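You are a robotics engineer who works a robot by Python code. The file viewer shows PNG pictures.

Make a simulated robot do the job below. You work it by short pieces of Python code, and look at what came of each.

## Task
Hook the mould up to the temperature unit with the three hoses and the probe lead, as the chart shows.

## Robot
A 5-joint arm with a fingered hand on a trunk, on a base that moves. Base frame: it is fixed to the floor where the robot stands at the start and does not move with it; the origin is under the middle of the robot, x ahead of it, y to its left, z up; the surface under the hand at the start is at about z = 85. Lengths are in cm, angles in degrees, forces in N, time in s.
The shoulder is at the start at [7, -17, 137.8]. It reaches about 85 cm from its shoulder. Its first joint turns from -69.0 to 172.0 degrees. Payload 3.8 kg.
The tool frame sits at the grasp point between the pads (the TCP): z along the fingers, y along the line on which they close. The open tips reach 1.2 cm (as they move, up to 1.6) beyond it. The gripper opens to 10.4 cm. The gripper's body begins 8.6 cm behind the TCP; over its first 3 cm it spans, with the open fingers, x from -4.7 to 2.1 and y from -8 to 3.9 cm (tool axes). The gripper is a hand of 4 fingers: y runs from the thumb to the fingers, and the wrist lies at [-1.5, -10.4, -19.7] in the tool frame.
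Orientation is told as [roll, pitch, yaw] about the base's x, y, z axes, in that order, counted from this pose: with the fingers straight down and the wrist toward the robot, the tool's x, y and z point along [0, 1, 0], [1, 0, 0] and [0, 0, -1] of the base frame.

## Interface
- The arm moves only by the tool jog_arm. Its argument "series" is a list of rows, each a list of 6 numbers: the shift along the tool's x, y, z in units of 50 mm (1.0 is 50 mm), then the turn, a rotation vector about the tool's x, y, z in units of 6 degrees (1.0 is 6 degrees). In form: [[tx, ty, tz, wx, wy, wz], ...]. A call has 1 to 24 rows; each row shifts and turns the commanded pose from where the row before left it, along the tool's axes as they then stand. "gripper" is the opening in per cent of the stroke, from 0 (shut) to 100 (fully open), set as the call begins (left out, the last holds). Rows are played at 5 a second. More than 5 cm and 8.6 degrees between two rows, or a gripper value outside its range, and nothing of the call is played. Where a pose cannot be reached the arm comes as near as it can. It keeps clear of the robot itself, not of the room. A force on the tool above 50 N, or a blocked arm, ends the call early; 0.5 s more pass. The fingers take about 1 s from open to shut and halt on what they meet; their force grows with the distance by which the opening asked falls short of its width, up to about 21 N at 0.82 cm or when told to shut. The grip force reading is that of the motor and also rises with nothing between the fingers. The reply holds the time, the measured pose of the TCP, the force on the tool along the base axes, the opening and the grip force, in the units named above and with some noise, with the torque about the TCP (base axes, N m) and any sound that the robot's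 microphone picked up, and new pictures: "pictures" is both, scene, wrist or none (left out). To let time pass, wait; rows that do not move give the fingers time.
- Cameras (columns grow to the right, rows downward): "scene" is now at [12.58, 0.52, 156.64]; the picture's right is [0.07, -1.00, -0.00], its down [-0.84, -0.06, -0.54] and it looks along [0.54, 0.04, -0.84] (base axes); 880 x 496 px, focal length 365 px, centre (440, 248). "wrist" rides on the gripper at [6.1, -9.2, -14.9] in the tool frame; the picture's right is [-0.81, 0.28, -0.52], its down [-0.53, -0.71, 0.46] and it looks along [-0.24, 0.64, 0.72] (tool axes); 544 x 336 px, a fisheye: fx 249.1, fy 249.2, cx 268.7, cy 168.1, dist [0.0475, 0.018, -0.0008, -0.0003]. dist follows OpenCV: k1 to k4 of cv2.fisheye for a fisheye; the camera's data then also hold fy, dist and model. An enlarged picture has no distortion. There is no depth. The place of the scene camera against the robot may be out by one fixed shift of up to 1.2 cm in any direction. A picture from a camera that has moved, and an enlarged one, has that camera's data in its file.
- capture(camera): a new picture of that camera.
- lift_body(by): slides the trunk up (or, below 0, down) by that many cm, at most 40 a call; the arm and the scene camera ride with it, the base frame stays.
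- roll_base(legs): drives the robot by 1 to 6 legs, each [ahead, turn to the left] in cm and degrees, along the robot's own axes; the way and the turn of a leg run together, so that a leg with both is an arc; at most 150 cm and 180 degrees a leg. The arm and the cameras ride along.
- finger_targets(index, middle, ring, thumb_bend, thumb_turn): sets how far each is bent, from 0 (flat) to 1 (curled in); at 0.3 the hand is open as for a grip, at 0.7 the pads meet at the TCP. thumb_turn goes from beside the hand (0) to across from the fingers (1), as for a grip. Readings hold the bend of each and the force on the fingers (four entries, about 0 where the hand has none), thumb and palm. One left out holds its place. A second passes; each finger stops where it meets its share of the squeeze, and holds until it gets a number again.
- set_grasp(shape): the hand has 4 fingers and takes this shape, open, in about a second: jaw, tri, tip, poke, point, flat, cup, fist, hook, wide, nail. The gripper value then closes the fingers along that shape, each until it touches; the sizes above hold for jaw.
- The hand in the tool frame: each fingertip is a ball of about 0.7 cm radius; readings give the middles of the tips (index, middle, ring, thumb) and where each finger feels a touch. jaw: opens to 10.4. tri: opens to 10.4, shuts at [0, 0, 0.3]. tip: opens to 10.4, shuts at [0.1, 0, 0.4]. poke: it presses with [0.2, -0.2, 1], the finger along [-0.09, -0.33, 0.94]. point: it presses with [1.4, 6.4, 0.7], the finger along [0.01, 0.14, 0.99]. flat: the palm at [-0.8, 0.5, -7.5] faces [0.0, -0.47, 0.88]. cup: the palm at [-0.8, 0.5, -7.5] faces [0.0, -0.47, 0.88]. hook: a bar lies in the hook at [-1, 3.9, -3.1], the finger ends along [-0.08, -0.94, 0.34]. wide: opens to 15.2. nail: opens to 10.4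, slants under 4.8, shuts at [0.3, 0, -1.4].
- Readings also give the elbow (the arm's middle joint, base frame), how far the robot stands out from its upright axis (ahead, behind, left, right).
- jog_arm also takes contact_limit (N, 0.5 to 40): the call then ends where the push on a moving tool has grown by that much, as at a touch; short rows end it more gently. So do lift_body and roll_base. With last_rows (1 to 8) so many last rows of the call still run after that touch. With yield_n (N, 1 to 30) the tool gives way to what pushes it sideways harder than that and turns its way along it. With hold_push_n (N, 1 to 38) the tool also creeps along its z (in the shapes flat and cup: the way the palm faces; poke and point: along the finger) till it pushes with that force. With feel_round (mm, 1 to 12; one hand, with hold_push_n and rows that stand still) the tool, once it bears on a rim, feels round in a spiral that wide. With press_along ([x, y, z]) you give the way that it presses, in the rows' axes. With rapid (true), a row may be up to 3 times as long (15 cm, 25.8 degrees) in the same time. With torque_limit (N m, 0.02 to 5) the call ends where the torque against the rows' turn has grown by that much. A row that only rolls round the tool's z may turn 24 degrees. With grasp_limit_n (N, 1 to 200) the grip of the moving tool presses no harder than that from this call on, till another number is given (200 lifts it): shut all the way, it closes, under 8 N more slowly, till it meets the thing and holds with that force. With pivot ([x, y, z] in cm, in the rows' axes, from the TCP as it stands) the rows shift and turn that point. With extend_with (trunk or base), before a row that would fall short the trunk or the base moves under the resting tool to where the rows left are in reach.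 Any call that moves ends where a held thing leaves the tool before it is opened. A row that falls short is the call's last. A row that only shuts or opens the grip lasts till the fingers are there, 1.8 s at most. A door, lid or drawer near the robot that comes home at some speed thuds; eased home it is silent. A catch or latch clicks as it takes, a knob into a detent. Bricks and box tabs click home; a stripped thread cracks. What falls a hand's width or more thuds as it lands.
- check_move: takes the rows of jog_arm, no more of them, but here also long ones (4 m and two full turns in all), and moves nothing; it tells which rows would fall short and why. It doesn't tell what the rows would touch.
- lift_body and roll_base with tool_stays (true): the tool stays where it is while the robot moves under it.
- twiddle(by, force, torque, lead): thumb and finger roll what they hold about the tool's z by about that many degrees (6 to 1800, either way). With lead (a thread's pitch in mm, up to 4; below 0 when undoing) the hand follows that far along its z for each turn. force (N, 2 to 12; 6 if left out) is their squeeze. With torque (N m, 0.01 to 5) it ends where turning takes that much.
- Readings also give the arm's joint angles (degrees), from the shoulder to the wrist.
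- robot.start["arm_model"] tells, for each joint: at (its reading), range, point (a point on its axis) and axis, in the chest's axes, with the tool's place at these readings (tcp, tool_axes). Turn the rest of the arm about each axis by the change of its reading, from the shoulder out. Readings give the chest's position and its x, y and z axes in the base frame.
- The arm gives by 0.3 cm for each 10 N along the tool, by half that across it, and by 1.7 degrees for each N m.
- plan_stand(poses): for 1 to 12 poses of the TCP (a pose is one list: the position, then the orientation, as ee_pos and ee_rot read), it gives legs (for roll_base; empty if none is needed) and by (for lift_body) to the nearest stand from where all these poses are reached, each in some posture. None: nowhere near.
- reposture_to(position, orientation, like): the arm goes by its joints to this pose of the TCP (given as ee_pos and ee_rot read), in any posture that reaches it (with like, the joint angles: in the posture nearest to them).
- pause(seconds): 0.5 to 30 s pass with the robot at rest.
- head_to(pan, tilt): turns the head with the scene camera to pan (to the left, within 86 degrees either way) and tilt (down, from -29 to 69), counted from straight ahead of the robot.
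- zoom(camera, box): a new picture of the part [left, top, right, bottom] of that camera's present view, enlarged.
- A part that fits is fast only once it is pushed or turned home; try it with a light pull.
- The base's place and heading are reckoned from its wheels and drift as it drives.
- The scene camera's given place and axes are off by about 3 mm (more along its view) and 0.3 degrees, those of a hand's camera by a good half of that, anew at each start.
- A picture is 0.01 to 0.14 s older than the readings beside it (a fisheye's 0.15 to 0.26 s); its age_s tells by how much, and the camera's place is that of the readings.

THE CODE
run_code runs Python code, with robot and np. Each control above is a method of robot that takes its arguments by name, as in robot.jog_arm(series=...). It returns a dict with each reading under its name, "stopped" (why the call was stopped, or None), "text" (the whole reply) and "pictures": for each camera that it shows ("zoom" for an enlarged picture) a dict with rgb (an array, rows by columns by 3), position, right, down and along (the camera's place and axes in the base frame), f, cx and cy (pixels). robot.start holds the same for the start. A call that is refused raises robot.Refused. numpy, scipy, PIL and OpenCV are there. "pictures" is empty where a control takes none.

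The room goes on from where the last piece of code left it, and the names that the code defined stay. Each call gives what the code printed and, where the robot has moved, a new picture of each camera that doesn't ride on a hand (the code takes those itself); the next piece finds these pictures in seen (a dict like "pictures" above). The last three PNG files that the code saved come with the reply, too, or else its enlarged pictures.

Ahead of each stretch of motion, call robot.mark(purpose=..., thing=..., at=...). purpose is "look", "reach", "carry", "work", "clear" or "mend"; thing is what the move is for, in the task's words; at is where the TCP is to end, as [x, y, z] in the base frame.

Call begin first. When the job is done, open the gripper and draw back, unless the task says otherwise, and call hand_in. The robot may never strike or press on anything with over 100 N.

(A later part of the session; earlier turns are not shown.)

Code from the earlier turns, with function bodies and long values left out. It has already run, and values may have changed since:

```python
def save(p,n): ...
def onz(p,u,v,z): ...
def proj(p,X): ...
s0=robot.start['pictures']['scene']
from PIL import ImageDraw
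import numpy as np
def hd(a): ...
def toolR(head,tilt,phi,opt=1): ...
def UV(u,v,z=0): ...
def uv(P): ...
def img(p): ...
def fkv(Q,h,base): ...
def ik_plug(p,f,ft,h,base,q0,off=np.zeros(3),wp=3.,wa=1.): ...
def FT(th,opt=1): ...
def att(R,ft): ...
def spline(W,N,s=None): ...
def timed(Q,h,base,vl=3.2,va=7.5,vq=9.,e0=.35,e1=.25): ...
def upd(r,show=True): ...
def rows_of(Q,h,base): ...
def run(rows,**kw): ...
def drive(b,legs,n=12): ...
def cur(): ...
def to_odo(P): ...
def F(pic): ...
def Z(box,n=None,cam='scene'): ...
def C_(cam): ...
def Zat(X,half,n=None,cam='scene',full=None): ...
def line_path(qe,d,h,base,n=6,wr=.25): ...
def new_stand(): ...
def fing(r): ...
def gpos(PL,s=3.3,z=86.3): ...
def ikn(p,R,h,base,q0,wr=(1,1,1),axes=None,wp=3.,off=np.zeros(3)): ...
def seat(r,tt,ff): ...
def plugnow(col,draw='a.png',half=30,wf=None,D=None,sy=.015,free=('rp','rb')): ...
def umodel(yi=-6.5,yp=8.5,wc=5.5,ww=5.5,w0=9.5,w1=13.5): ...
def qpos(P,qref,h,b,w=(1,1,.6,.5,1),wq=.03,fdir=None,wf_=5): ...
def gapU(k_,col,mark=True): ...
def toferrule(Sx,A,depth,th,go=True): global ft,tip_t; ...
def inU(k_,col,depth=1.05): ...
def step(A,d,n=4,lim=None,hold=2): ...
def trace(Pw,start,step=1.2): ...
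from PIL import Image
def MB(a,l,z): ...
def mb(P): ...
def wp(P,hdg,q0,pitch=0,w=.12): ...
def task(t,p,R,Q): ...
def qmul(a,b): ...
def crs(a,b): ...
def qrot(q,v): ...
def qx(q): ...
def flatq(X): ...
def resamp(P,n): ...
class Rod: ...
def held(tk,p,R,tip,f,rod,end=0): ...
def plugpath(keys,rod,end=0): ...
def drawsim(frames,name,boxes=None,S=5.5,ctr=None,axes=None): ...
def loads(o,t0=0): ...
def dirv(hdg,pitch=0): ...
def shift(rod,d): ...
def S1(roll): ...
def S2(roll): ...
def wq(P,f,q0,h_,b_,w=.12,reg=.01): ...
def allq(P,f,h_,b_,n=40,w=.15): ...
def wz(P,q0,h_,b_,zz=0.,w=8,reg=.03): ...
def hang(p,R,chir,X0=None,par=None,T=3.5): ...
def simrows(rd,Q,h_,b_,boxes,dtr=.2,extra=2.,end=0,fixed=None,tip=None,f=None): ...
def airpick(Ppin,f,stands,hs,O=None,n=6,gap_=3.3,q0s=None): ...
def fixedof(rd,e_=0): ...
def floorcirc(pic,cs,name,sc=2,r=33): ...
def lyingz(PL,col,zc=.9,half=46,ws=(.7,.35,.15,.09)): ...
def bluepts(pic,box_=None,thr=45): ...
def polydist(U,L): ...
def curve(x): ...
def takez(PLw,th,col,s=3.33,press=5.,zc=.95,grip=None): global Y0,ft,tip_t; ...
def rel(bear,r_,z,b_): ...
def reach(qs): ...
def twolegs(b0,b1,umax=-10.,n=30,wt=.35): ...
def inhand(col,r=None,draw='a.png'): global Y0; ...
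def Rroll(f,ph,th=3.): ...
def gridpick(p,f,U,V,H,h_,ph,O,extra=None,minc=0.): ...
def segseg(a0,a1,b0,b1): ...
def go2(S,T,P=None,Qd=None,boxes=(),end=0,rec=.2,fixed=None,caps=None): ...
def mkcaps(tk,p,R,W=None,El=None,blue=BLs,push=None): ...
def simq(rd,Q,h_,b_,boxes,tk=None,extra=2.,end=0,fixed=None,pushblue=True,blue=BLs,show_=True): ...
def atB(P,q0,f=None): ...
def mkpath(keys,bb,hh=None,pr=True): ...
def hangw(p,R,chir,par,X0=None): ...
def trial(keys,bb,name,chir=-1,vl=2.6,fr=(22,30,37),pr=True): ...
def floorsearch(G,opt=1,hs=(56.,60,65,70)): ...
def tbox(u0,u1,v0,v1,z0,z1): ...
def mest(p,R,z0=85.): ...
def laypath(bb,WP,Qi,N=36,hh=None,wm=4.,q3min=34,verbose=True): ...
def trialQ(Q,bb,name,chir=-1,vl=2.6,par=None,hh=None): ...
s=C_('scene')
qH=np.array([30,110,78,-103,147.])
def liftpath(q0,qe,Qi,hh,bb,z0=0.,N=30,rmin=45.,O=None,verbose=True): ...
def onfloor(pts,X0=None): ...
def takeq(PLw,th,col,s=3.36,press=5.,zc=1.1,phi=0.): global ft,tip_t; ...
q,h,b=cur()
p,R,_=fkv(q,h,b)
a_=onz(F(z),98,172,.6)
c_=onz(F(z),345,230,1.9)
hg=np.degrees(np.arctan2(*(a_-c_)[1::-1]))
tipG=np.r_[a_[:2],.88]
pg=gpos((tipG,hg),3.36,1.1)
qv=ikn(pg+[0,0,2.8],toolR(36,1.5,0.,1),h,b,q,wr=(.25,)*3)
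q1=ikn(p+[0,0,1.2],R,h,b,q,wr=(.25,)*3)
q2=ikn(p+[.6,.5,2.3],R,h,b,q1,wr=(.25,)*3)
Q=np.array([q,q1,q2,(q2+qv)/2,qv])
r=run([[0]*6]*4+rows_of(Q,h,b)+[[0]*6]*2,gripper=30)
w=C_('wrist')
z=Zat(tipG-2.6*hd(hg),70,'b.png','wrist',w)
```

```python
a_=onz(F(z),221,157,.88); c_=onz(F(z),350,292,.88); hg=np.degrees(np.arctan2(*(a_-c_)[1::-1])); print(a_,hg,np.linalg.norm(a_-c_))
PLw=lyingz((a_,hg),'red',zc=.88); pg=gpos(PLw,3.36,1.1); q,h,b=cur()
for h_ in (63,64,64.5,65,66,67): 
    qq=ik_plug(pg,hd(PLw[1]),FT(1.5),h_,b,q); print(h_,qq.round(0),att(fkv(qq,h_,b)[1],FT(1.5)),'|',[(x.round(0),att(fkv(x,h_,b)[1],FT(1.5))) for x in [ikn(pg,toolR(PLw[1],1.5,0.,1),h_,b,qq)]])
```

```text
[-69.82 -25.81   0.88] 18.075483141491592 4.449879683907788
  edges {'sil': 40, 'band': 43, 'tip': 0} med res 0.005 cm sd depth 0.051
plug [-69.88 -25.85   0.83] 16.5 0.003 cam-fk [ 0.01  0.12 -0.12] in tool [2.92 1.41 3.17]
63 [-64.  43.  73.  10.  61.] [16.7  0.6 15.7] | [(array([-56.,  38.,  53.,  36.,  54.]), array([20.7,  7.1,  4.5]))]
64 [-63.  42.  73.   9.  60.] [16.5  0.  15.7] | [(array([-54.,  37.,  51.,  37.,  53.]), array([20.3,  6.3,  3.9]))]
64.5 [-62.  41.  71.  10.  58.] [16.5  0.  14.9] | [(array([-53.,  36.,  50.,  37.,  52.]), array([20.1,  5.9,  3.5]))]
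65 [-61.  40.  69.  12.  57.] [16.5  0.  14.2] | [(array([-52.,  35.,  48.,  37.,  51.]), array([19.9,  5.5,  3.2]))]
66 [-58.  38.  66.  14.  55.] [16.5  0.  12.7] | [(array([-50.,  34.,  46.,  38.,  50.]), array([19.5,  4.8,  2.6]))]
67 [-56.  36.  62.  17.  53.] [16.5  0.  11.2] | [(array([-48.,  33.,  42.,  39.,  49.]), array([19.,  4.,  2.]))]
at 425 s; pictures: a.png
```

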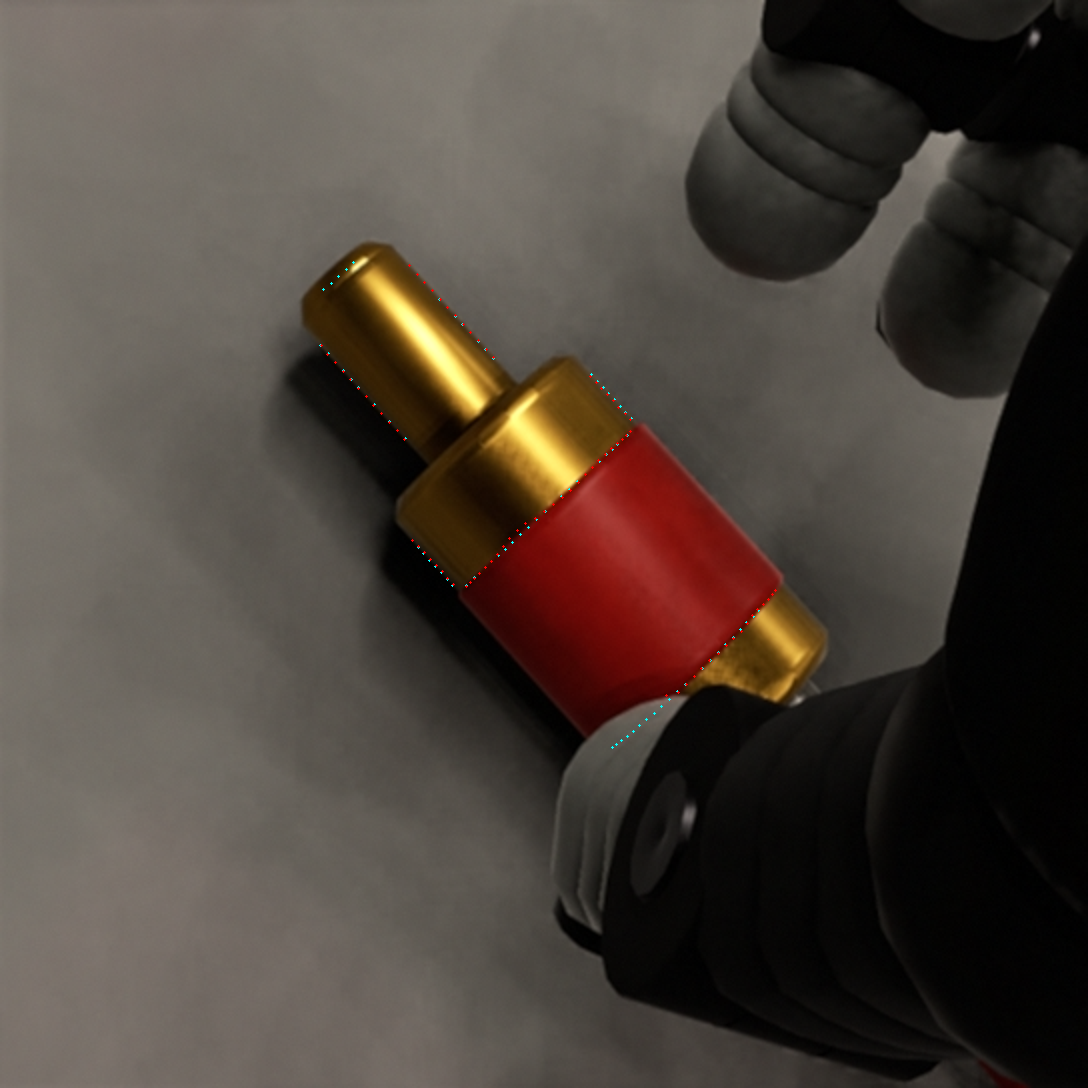

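```python
out=[]
for s_ in np.arange(-8,8.1,2):
    for t_ in np.arange(-18,5,2.):
        bb=drive(b,[(s_,t_)],1)[-1]
        for h_ in (64.5,65.5,66.5,67.5,68.5):
            x=ikn(pg,toolR(PLw[1],1.5,0.,1),h_,bb,q); a=att(fkv(x,h_,bb)[1],FT(1.5))-[PLw[1],0,0]
            if np.abs(a).max()<.8 and x[2]>44 and x[0]>-58: out.append((abs(s_)+.4*abs(t_)+.5*abs(h_-h),s_,t_,h_,x.round(0),a.round(1),np.linalg.norm(fkv(q,h,bb)[0][:2]-pg[:2]).round(1)))
for o_ in sorted(out,key=lambda t:t[0])[:20]: print(o_)
```

```text
(np.float64(5.169999999999999), np.float64(0.0), np.float64(-8.0), 68.5, array([-46.,  34.,  52.,  29.,  43.]), array([0.1, 0.1, 0.1]), np.float64(6.6))
(np.float64(5.27), np.float64(0.0), np.float64(-12.0), 65.5, array([-51.,  39.,  65.,  23.,  45.]), array([0.5, 0.7, 0.5]), np.float64(9.9))
(np.float64(5.469999999999999), np.float64(0.0), np.float64(-10.0), 67.5, array([-48.,  36.,  58.,  26.,  43.]), array([0.1, 0. , 0. ]), np.float64(8.3))
(np.float64(5.630000000000002), np.float64(0.0), np.float64(-14.0), 64.5, array([-53.,  42.,  69.,  20.,  46.]), array([0.4, 0.6, 0.4]), np.float64(11.5))
(np.float64(5.77), np.float64(0.0), np.float64(-12.0), 66.5, array([-50.,  38.,  63.,  23.,  44.]), array([-0. , -0.1, -0. ]), np.float64(9.9))
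(np.float64(5.969999999999999), np.float64(0.0), np.float64(-10.0), 68.5, array([-46.,  35.,  55.,  27.,  42.]), array([-0.4, -0.7, -0.4]), np.float64(8.3))
(np.float64(6.069999999999999), np.float64(0.0), np.float64(-14.0), 65.5, array([-51.,  40.,  67.,  21.,  44.]), array([-0.1, -0.2, -0.1]), np.float64(11.5))
(np.float64(6.369999999999999), np.float64(-2.0), np.float64(-6.0), 68.5, array([-46.,  34.,  53.,  28.,  45.]), array([0.5, 0.7, 0.5]), np.float64(7.0))
(np.float64(6.4300000000000015), np.float64(0.0), np.float64(-16.0), 64.5, array([-52.,  42.,  71.,  18.,  45.]), array([-0.2, -0.3, -0.2]), np.float64(13.2))
(np.float64(6.669999999999999), np.float64(-2.0), np.float64(-8.0), 67.5, array([-48.,  36.,  58.,  25.,  45.]), array([0.4, 0.6, 0.4]), np.float64(8.6))
(np.float64(6.969999999999999), np.float64(-2.0), np.float64(-10.0), 66.5, array([-49.,  38.,  63.,  22.,  45.]), array([0.3, 0.5, 0.3]), np.float64(10.3))
(np.float64(7.169999999999999), np.float64(-2.0), np.float64(-8.0), 68.5, array([-46.,  35.,  55.,  26.,  43.]), array([-0. , -0.1, -0.1]), np.float64(8.6))
(np.float64(7.169999999999999), np.float64(2.0), np.float64(-8.0), 68.5, array([-46.,  33.,  48.,  33.,  42.]), array([0.2, 0.2, 0.1]), np.float64(4.7))
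(np.float64(7.27), np.float64(-2.0), np.float64(-12.0), 65.5, array([-51.,  40.,  67.,  19.,  46.]), array([0.2, 0.3, 0.2]), np.float64(11.9))
(np.float64(7.469999999999999), np.float64(-2.0), np.float64(-10.0), 67.5, array([-48.,  36.,  61.,  23.,  44.]), array([-0.1, -0.2, -0.2]), np.float64(10.3))
(np.float64(7.469999999999999), np.float64(2.0), np.float64(-10.0), 67.5, array([-48.,  35.,  54.,  30.,  43.]), array([0.2, 0.2, 0.1]), np.float64(6.3))
(np.float64(7.630000000000002), np.float64(-2.0), np.float64(-14.0), 64.5, array([-52.,  42.,  72.,  17.,  46.]), array([0.1, 0.1, 0.1]), np.float64(13.5))
(np.float64(7.77), np.float64(-2.0), np.float64(-12.0), 66.5, array([-49.,  38.,  65.,  20.,  44.]), array([-0.3, -0.4, -0.3]), np.float64(11.9))
(np.float64(7.77), np.float64(2.0), np.float64(-12.0), 66.5, array([-50.,  37.,  60.,  27.,  43.]), array([0.2, 0.2, 0.1]), np.float64(7.9))
(np.float64(7.969999999999999), np.float64(2.0), np.float64(-10.0), 68.5, array([-46.,  34.,  52.,  31.,  41.]), array([-0.3, -0.5, -0.3]), np.float64(6.3))
at 425 s; pictures: none, as the robot has not moved
```

```python
r=upd(robot.lift_body(by=3.0)); r=upd(robot.roll_base(legs=[[0.,-10.]])); new_stand(); q,h,b=cur()
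for h_ in (h-1,h,h+1): x=ikn(pg,toolR(PLw[1],1.5,0.,1),h_,b,q); print(round(h_,1),x.round(0),att(fkv(x,h_,b)[1],FT(1.5)))
qg=ikn(pg,toolR(PLw[1],1.5,0.,1),h,b,q); qv=line_path(qg,[0,0,3.2],h,b)[0]
Qd=timed(spline([q,qv],10),h,b,vl=2.5,va=6); print(fkv(Qd,h,b)[0].round(1)); r=run(rows_of(Qd,h,b)+[[0]*6]*2)
PLw=lyingz(PLw,'red',zc=.88); pg=gpos(PLw,3.36,1.1); q,h,b=cur()
for h_ in (h-1,h,h+1): x=ikn(pg,toolR(PLw[1],1.5,0.,1),h_,b,q); print(round(h_,1),x.round(0),att(fkv(x,h_,b)[1],FT(1.5)))
```

```text
t 425.6 stop None pos [-72.64, -28.35, 6.8] rot [5.4, 0.8, -50.3] F [0.4, 0.5, 0.4] gap 2.99 gf 0.0 q [-61.5  41.2  58.3  41.7  40.9] base [-31.78  -4.82 -54.13] h 67.39
t 426.9 stop None pos [-76.06, -20.69, 6.86] rot [5.5, 0.7, -60.4] F [0.7, -0.1, -1.0] gap 2.99 gf 0.0 q [-61.6  41.2  58.5  41.6  40.9] base [-31.78  -4.81 -64.35] h 67.39
66.4 [-50.  38.  61.  25.  45.] [17.   0.7  0.5]
67.4 [-48.  36.  58.  26.  43.] [16.5  0.   0. ]
68.4 [-46.  35.  55.  27.  42.] [16.  -0.7 -0.4]
[[-76.5 -19.2   6.9]
 [-76.1 -20.1   6.4]
 [-75.4 -21.7   5.8]
 [-74.6 -23.6   5.1]
 [-73.9 -25.1   4.7]
 [-73.4 -26.2   4.4]
 [-73.1 -26.9   4.3]]
t 428.5 stop None pos [-72.49, -28.49, 4.16] rot [4.5, 2.3, -70.3] F [-0.5, 0.3, -0.8] gap 2.99 gf 0.0 q [-55.2  41.9  66.9  23.5  49.4] base [-31.78  -4.81 -64.3 ] h 67.39
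    ['mean force: [0.49, -0.01, 0.01]', "joints allow a turn about the tool's z of: [0.0, 0.0]"]
  edges {'sil': 40, 'band': 40, 'tip': 5} med res 0.003 cm sd depth 0.028
plug [-70.05 -25.9    0.97] 16.2 0.006 cam-fk [-0.18 -0.07 -0.15] in tool [3.16 0.05 3.42]
66.4 [-50.  38.  60.  25.  45.] [16.8  0.9  0.6]
67.4 [-48.  36.  58.  26.  44.] [16.3  0.2  0.1]
68.4 [-46.  35.  55.  27.  42.] [15.8 -0.5 -0.3]
at 429 s; pictures: scene, a.png
```

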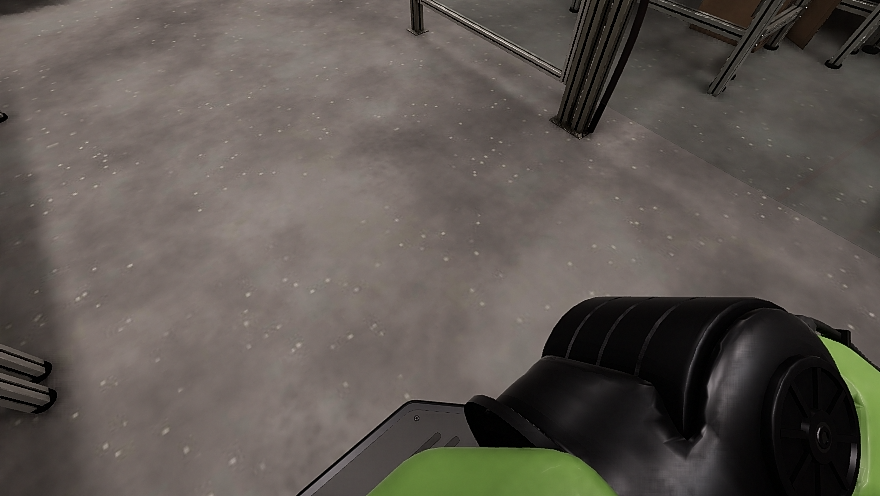

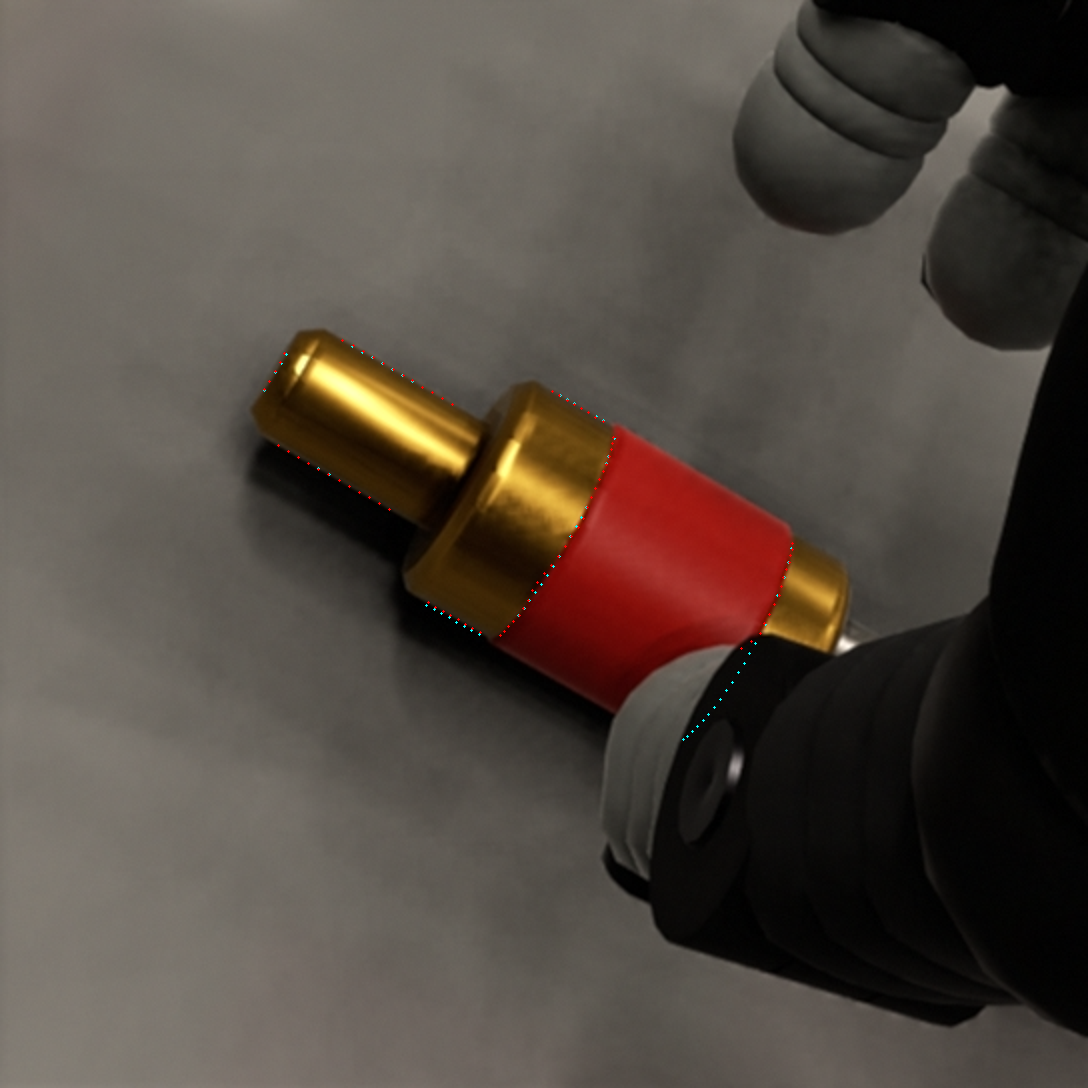

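```python
dn=takeq(PLw,2.8,'red',s=3.36,press=3.,zc=1.1,phi=-1.5)
```

```text
qg [-47.  36.  55.  30.  44.] [16.2  0.  -1.5] z0 3.1883056419181557
t 430.9 stop stopped in row 8: the force on the tool changed by as much as was asked; the commanded pose now lies on the row's line, as far along as the tool got pos [-72.57, -28.27, 1.22] rot [3.1, -1.3, -72.6] F [0.0, -0.1, 1.0] gap 3.0 gf 0.1 q [-47.9  36.2  55.9  29.5  44.5] base [-31.78  -4.81 -64.3 ] h 67.39
    ['touch: [-, -, -, [0.41, -2.72, 1.16]]', "joints allow a turn about the tool's z of: [0.0, 0.0]", "stopped in row 8: the force on the tool changed by as much as was asked; the commanded pose now lies on the row's line, as far along as the tool got"]
   tips [[0.96, 2.22, 0.46], [-0.87, 2.34, 0.37], [-2.55, -0.65, -5.65], [0.07, -2.33, 0.28]] ff [0.0, 0.0, 0.0, 0.0, 0.9, 0.1] bend [0.58, 0.58, 0.95, 0.58, 1.0]
t 432.4 stop None pos [-72.55, -28.19, 1.19] rot [3.1, -1.4, -72.8] F [-1.0, 0.3, 4.2] gap 3.08 gf 0.1 q [-47.9  36.   55.8  29.6  44.4] base [-31.76  -4.8  -64.3 ] h 67.4
    ['mean force: [-0.37, 0.52, 2.58]', 'touch: [-, -, -, [0.3, -2.59, 1.19]]', "joints allow a turn about the tool's z of: [0.0, 0.0]"]
   tips [[0.96, 2.22, 0.46], [-0.87, 2.34, 0.37], [-2.55, -0.65, -5.65], [0.02, -2.31, 0.28]] ff [0.0, 0.0, 0.1, 0.0, 4.2, 0.0] bend [0.58, 0.58, 0.95, 0.59, 1.0]
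  edges {'sil': 40, 'band': 52, 'tip': 5} med res 0.003 cm sd depth 0.026
plug in tool [3.39 0.05 0.44] [ 3.2 -0.2] z 0.9835983442655215 att [16.4 -0.1 -1.4]
  seat: tip z minus axis z (index, middle, thumb) [0.16 0.17 0.03] distance [2.16 2.28 2.38] s [2.43 4.26 3.36]
at 432 s; pictures: scene, b.png
```

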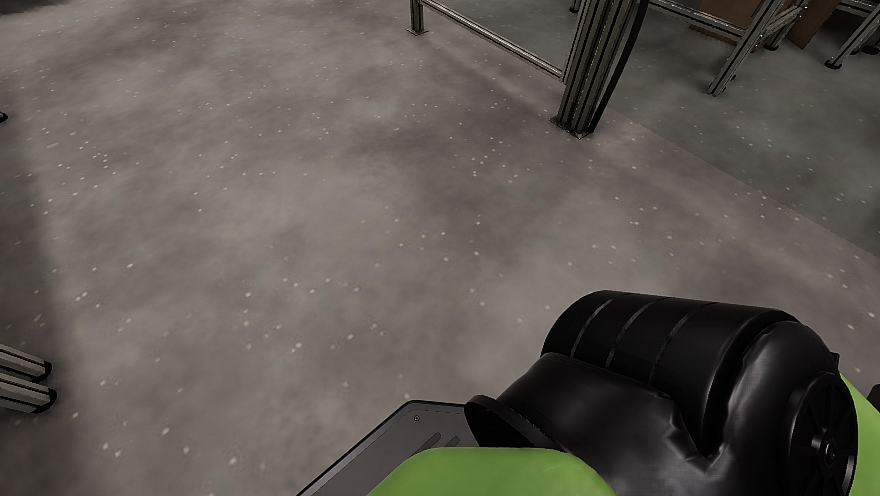

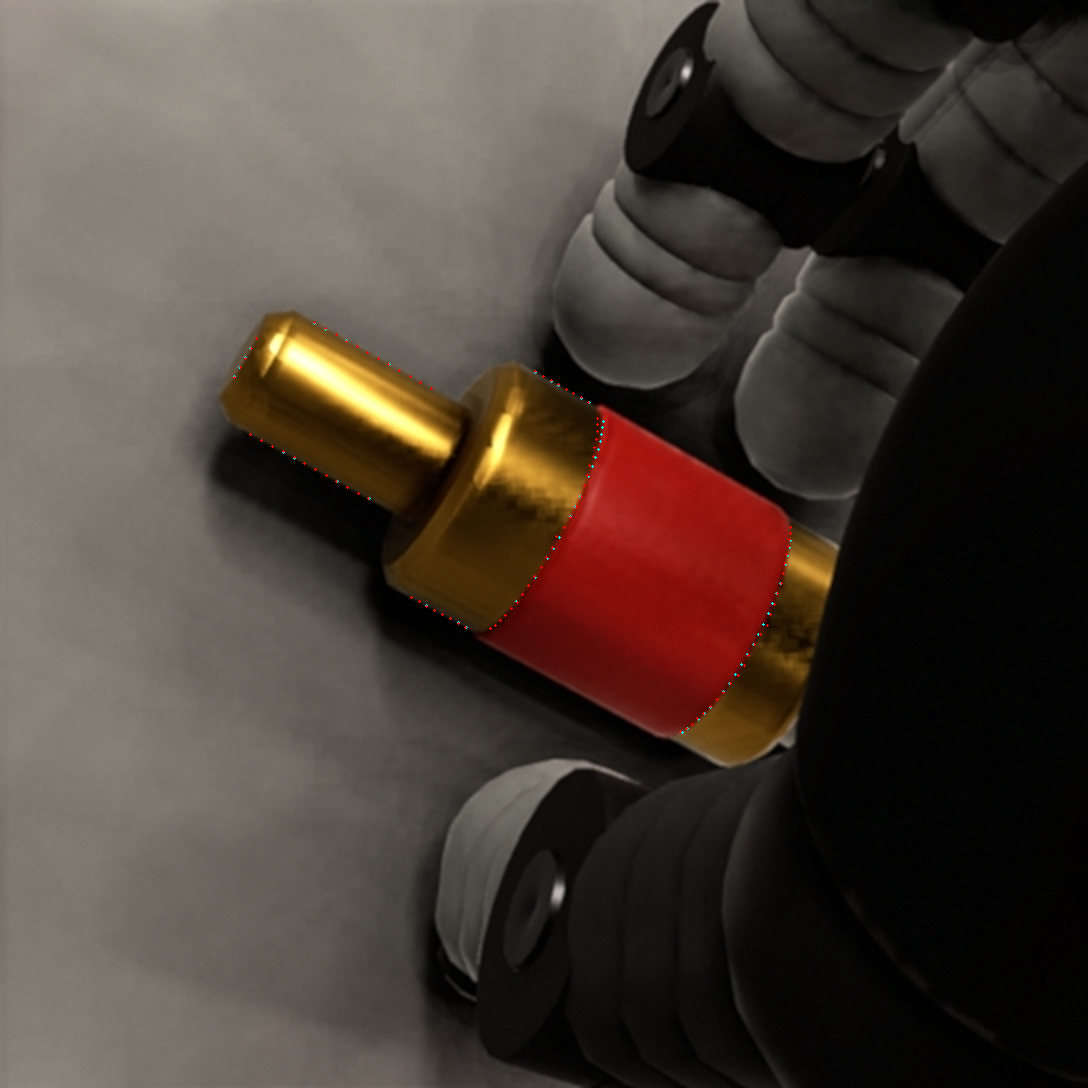

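```python
r=upd(robot.jog_arm(series=[[0]*6]*7,gripper=0,grasp_limit_n=200,hold_push_n=3,press_along=dn)); fing(r)
T=np.array(r['fingertips']); tip_t=np.array([3.39,(T[3,1]+1.38+T[:2,1].mean()-1.29)/2,.47])
try: tt,ff,_,_=plugnow('red',sy=None,free=()); seat(r,tt,ff)
except Exception as e: print('fit failed'); save(C_('wrist'),'w.png')
```

```text
t 435.4 stop None pos [-72.49, -28.31, 1.29] rot [3.1, -1.4, -72.6] F [1.3, 1.2, 4.8] gap 1.17 gf 21.2 q [-47.7  36.   55.6  29.7  44.3] base [-31.76  -4.8  -64.3 ] h 67.39
    ['mean force: [1.06, 0.58, 3.92]', 'touch: [[0.95, 0.79, 0.33], [-0.96, 0.78, 0.57], -, [0.0, -0.99, 0.31]]', "joints allow a turn about the tool's z of: [0.0, 0.0]"]
   tips [[0.81, 1.27, 0.42], [-0.9, 1.21, 0.41], [-2.48, -0.52, -6.54], [0.1, -1.56, 0.28]] ff [10.2, 13.1, 0.0, 0.0, 21.8, 0.1] bend [0.66, 0.67, 1.0, 0.64, 1.0]
  edges {'sil': 40, 'band': 37, 'tip': 5} med res 0.003 cm sd depth 0.025
  in hand [3.4  0.07 0.47] [3.4 2.7] was [ 3.39 -0.12  0.47] [ 3.2 -0.2] {}
  seat: tip z minus axis z (index, middle, thumb) [0.1  0.19 0.01] distance [1.32 1.35 1.48] s [2.53 4.23 3.37]
at 435 s; pictures: scene, a.png
```

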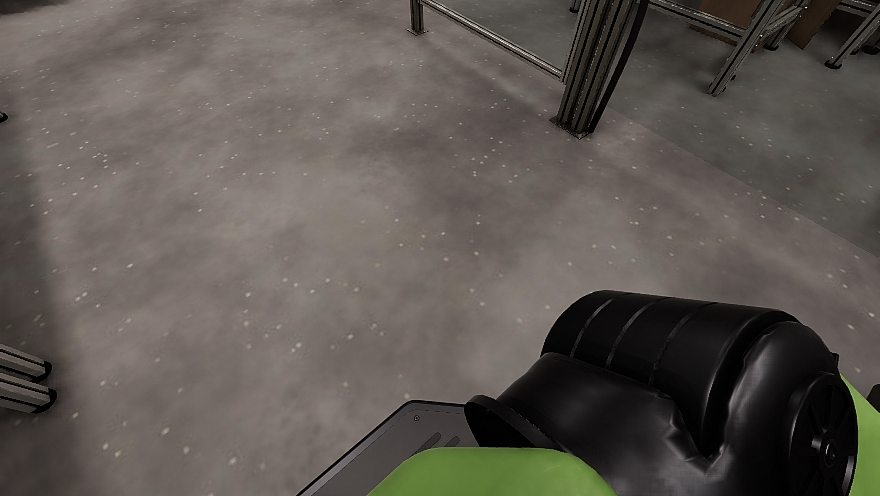

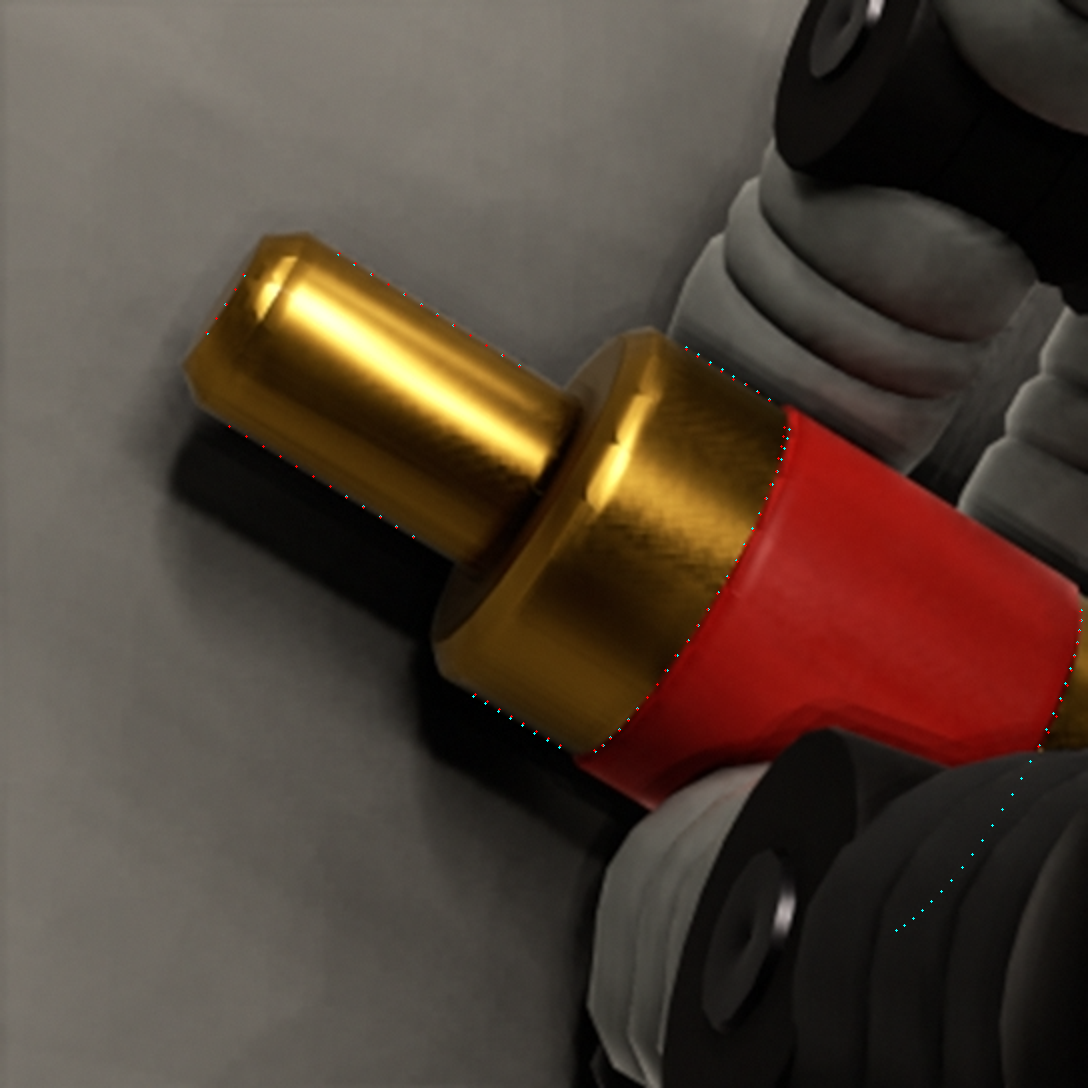

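```python
tip_t,ft=tt.copy(),ff.copy(); tipn,ftn=tt.copy(),ff.copy(); q,h,b=cur()
QU=liftpath2(q,qH,[[-50,42,65,30,70],[-35,52,80,25,135],[-10,70,85,-10,165],[15,95,84,-65,160]],h,b,N=32,verbose=False)
Qd=timed(QU,h,b,vl=3.0,va=7.5,vq=9); p,R,k=fkv(Qd,h,b); my,mz=mest(p,R,0.); print(len(Qd),np.abs(my).max(),np.abs(mz).max())
for i in range(0,len(Qd),4): print(i,Qd[i].round(0),np.r_[uv(p[i]),p[i,2]].round(0),att(R[i],ftn))
RW=rows_of(Qd,h,b); print(reach(list(QU[4::4])+[QU[-1]]))
```

```text
53 0.872312911202687 0.9661655361017134
0 [-48.  36.  56.  30.  44.] [-78.   0.   1.] [13.5 -0.3 -1.5]
4 [-51.  44.  67.  27.  73.] [-77.  -7.   6.] [ 1.  17.4 -0.3]
8 [-46.  49.  75.  20. 103.] [-75. -18.  10.] [-19.9  34.2   6.4]
12 [-39.  52.  82.  10. 128.] [-74. -29.  15.] [-45.   46.1  19. ]
16 [-30.  54.  88.  -3. 148.] [-74. -39.  22.] [-72.4  52.8  34.5]
20 [-21.  57.  95. -20. 160.] [-75. -47.  30.] [-93.5  57.   43.5]
24 [-10.  61. 102. -40. 166.] [-78. -52.  41.] [-106.8   62.6   43.2]
28 [ -1.  67. 107. -60. 167.] [-82. -53.  52.] [-117.1   69.6   37.8]
32 [  8.  74. 109. -77. 167.] [-87. -51.  62.] [-128.5   76.4   30.4]
36 [ 14.  82. 108. -91. 164.] [-92. -46.  71.] [-136.9   82.5   14.4]
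40 [  20.   90.  104. -100.  160.] [-97. -39.  80.] [-146.4   86.8  -18.8]
44 [  24.   98.   96. -105.  155.] [-102.  -31.   87.] [169.3  88.8   nan]
48 [  28.  105.   86. -105.  150.] [-106.  -22.   94.] [115.3  88.1 -24.7]
52 [  30.  110.   78. -103.  147.] [-108.  -16.   98.] [105.   87.3  -1.3]
ok
at 435 s; pictures: scene
```

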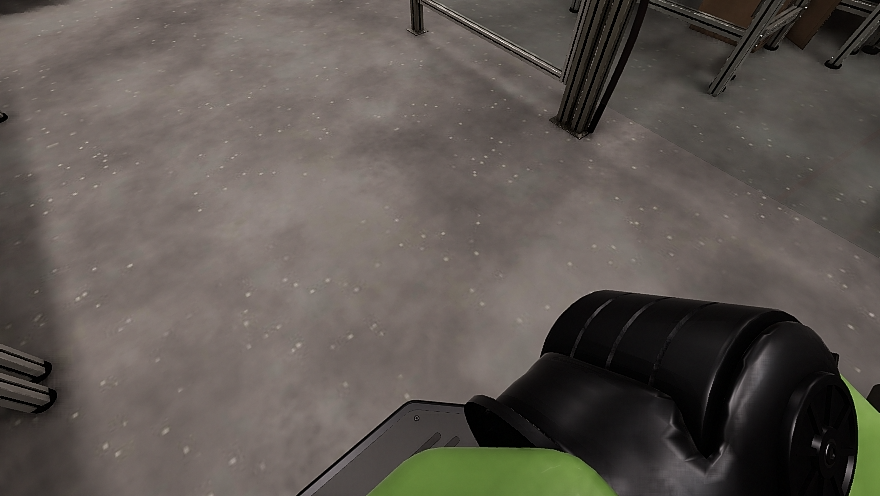

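```python
def goq(Q,vl=3.0,va=7.5,vq=9,e0=.35,e1=.25,hold=0,blend=4,**kw):
    """follow a joint path from where the arm is"""
    q,h,b=cur(); Q=np.array(Q,float); Q=Q+(q-Q[0])*np.clip(1-np.arange(len(Q))/blend,0,1)[:,None]; Qd=timed(Q,h,b,vl=vl,va=va,vq=vq,e0=e0,e1=e1)
    return run(rows_of(Qd,h,b)+[[0]*6]*hold,**kw)
robot.mark(purpose='mend',thing='red hose (lift it from the floor)',at=to_odo(fkv(qH,h,b)[0]))
r=goq(QU[:12],e1=.4); fing(r)
tt,ff=inhand('red',r); seat(r,tt,ff); save(C_('wrist'),'w.png')
```

```text
t 439.0 stop None pos [-55.79, -59.18, 18.88] rot [59.2, 17.7, -123.0] F [0.4, 0.0, -0.6] gap 1.13 gf 21.0 q [-33.8  52.9  85.8   2.3 140.3] base [-31.78  -4.82 -64.3 ] h 67.39
    ['touch: [[0.79, 0.82, 0.3], [-0.88, 0.84, 0.39], -, [-0.09, -0.95, 0.28]]', "joints allow a turn about the tool's z of: [0.0, 0.0]"]
   tips [[0.81, 1.29, 0.33], [-0.9, 1.21, 0.41], [-2.53, -0.38, -6.54], [-0.02, -1.44, 0.32]] ff [9.3, 11.1, 0.0, 0.0, 20.3, 0.0] bend [0.67, 0.66, 1.0, 0.65, 1.0]
  edges {'sil': 40, 'band': 33, 'tip': 4} med res 0.002 cm sd depth 0.028
  in hand [3.27 0.01 0.63] [4.5 1. ] was [3.4  0.07 0.47] [3.4 2.7] {'rp': 0.448, 'rb': 0.9}
   pinch [-0.02 -0.05  0.37]
  seat: tip z minus axis z (index, middle, thumb) [-0.11  0.11 -0.05] distance [1.33 1.28 1.39] s [2.45 4.15 3.33]
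at 439 s; pictures: scene, a.png, w.png
```

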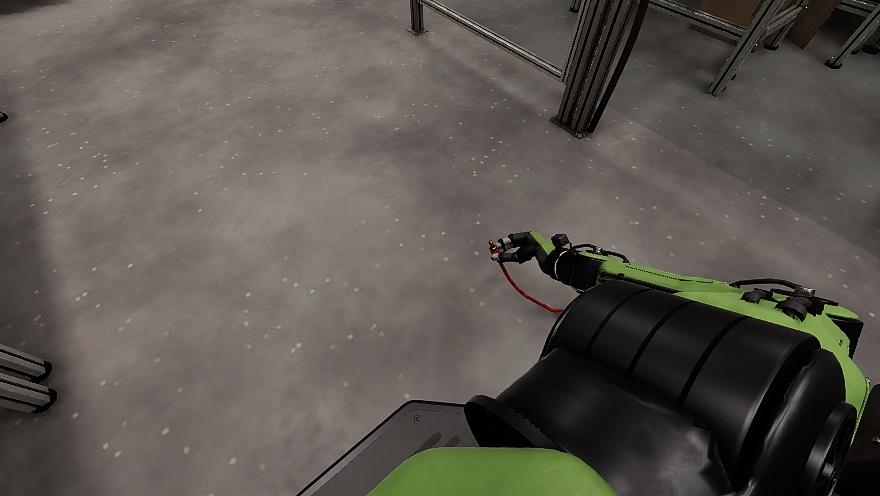

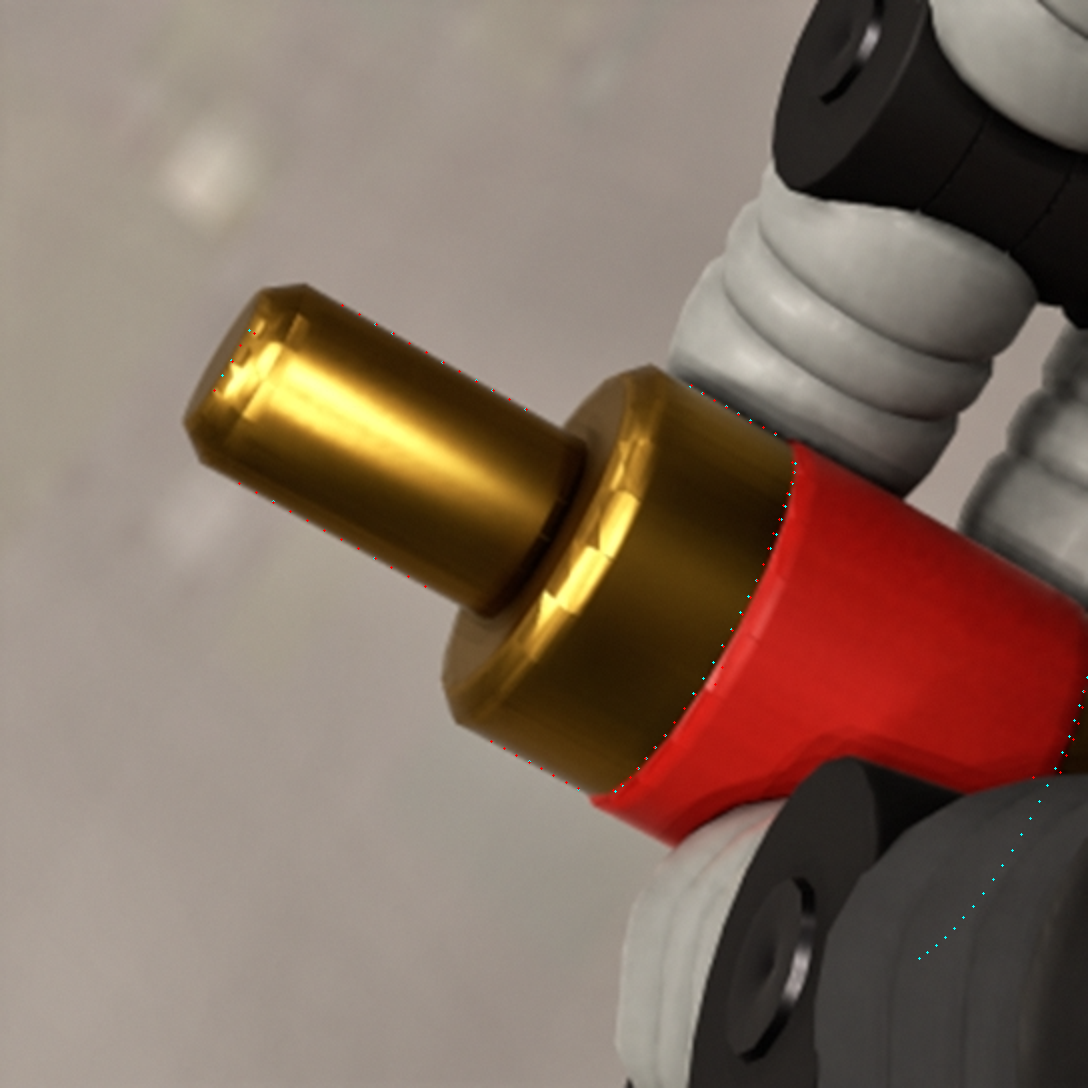

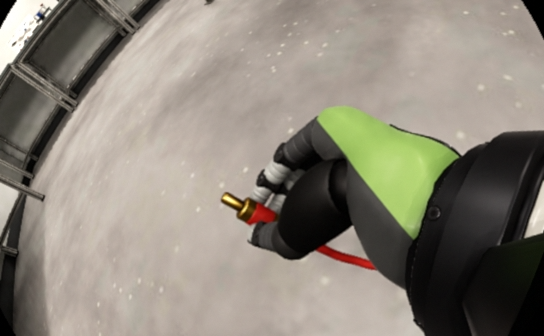

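```python
tip_t,ft=tt.copy(),ff.copy(); tipn,ftn=tt.copy(),ff.copy()
r=goq(QU[11:],vl=3.2); fing(r)
if not r['stopped'] and r['finger forces'][4]>15:
    tt,ff=inhand('red',r)
    q,h,b=cur(); r=upd(robot.lift_body(by=40.))
    if not r['stopped']: q,h,b=cur(); r=upd(robot.lift_body(by=float(min(40.,148.4-h)))); fing(r)
save(C_('wrist'),'w.png')
```

```text
t 443.1 stop None pos [-63.57, -78.77, 64.24] rot [84.6, 5.8, -176.4] F [0.6, 0.2, 0.2] gap 1.14 gf 21.1 q [  9.3  75.6 109.  -79.9 166.1] base [-31.79  -4.83 -64.3 ] h 67.39
    ['touch: [[0.81, 0.84, 0.31], [-1.02, 0.91, 0.41], -, [0.04, -1.05, 0.31]]', "joints allow a turn about the tool's z of: [0.0, 0.0]"]
t 447.9 stop None pos [-94.28, -54.29, 98.02] rot [94.1, -0.3, 121.6] F [-0.5, -0.6, -1.3] gap 1.14 gf 21.2 q [  30.   110.    78.1 -102.8  146.9] base [-31.79  -4.82 -64.3 ] h 67.39
    ['touch: [[0.75, 0.77, 0.28], [-1.13, 0.8, 0.36], -, [-0.1, -0.92, 0.28]]', "joints allow a turn about the tool's z of: [0.0, 0.0]"]
   tips [[0.81, 1.29, 0.33], [-0.98, 1.15, 0.34], [-2.53, -0.38, -6.54], [-0.07, -1.54, 0.26]] ff [9.1, 11.2, 0.1, 0.0, 20.4, 0.0] bend [0.67, 0.67, 1.0, 0.64, 1.0]
  edges {'sil': 40, 'band': 37, 'tip': 4} med res 0.006 cm sd depth 0.038
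  in hand [ 3.34 -0.17  0.36] [ 1.5 -0.9] was [3.27 0.01 0.63] [4.5 1. ] {'rp': 0.442, 'rb': 0.893}
   pinch [ 0.05 -0.11  0.27]
t 454.5 stop None pos [-94.28, -54.21, 138.09] rot [94.1, -0.2, 121.5] F [-0.8, -0.3, -1.2] gap 1.17 gf 21.6 q [  30.   110.    78.1 -102.8  146.9] base [-31.87  -4.93 -64.3 ] h 107.32
    ['touch: [[0.92, 0.81, 0.28], [-0.92, 0.75, 0.43], -, [-0.03, -0.97, 0.26]]']
t 459.7 stop None pos [-94.32, -54.24, 178.02] rot [94.1, -0.2, 121.5] F [0.0, -0.5, -1.2] gap 1.1 gf 21.0 q [  30.   110.    78.2 -102.9  146.9] base [-31.99  -4.81 -64.3 ] h 147.53
    ['touch: [[0.97, 0.72, 0.3], [-0.87, 0.65, 0.47], -, [-0.01, -1.01, 0.34]]']
   tips [[0.94, 1.2, 0.3], [-0.87, 1.24, 0.39], [-2.53, -0.38, -6.54], [-0.01, -1.51, 0.34]] ff [10.2, 10.1, 0.0, 0.0, 20.2, 0.0] bend [0.67, 0.66, 1.0, 0.64, 1.0]
at 460 s; pictures: scene, a.png, w.png
```

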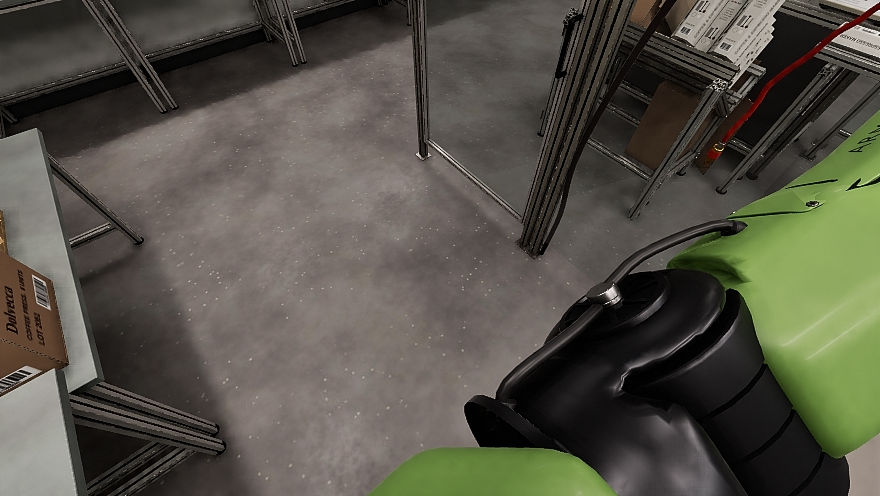

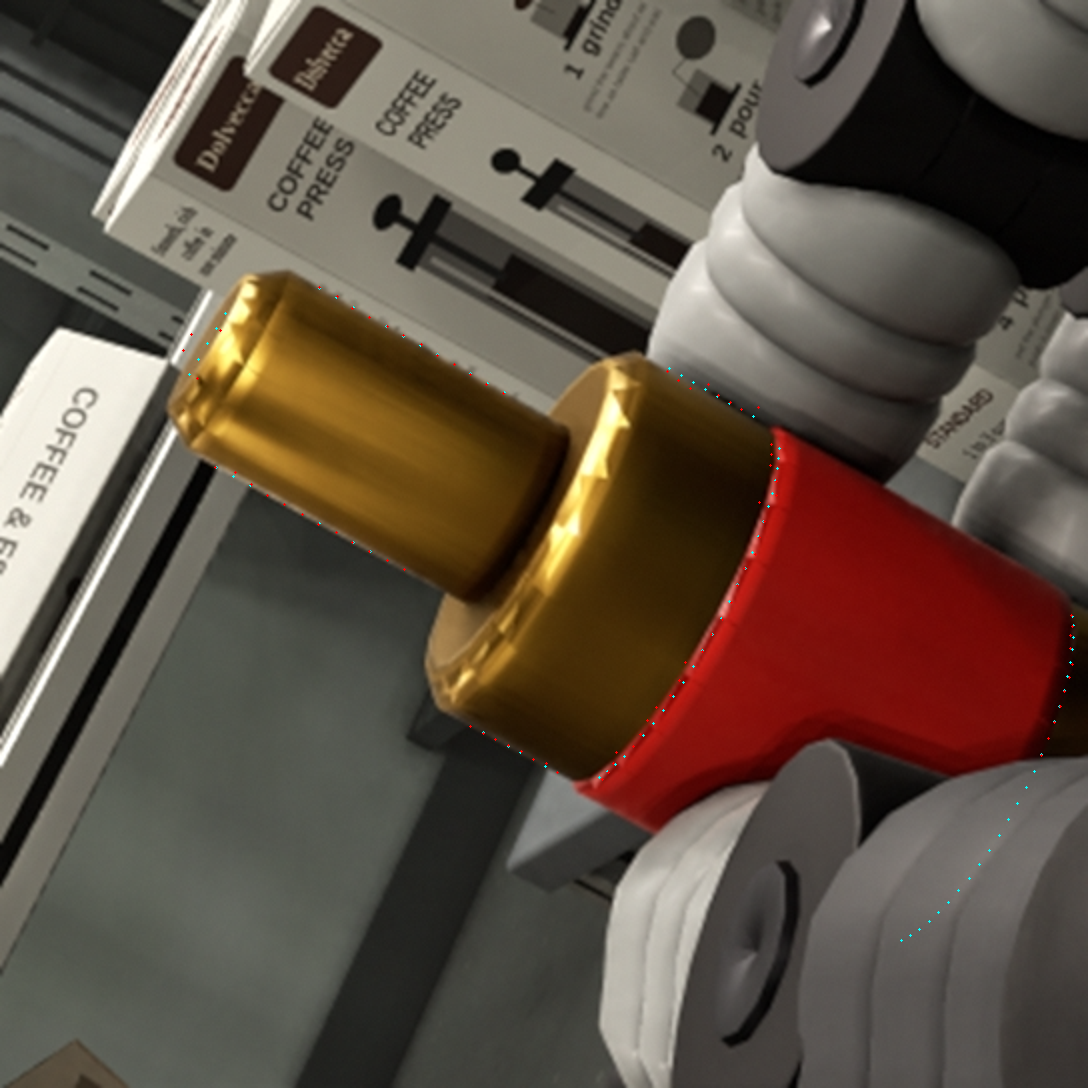

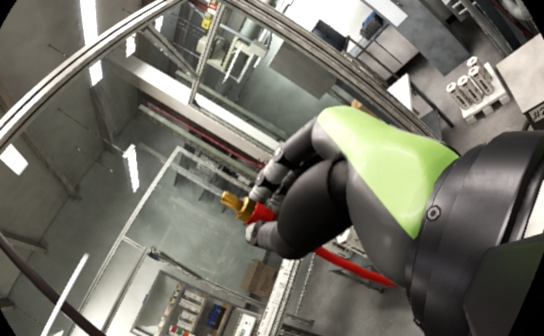

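```python
s2=C_('scene'); zz=Z([0,300,240,496],'a.png'); 
for px in ((63,368),(85,490)): print(px,uv(onz(F(s2),*px,85.05)).round(1))
for px in ((130,305),(140,490)): print(px,uv(onz(F(s),*px,85.05)).round(1))
im=img(s0).resize((1760,992),Image.BICUBIC); d=ImageDraw.Draw(im)
for X in (UV(17.2,-78,85.05),UV(17.2,-74,85.05),UV(81.2,-78,85.05),UV(17.2,44,85.05)):
    u,v=proj(F(s0),X)[0]*2; d.ellipse([u-4,v-4,u+4,v+4],outline='red')
im.save('b.png')
```

```text
(63, 368) [ 17.5 -72.8]
(85, 490) [ 16.4 -44.4]
(130, 305) [ 18.2 -74.3]
(140, 490) [ 16.  -30.9]
at 464 s; pictures: a.png, b.png
```

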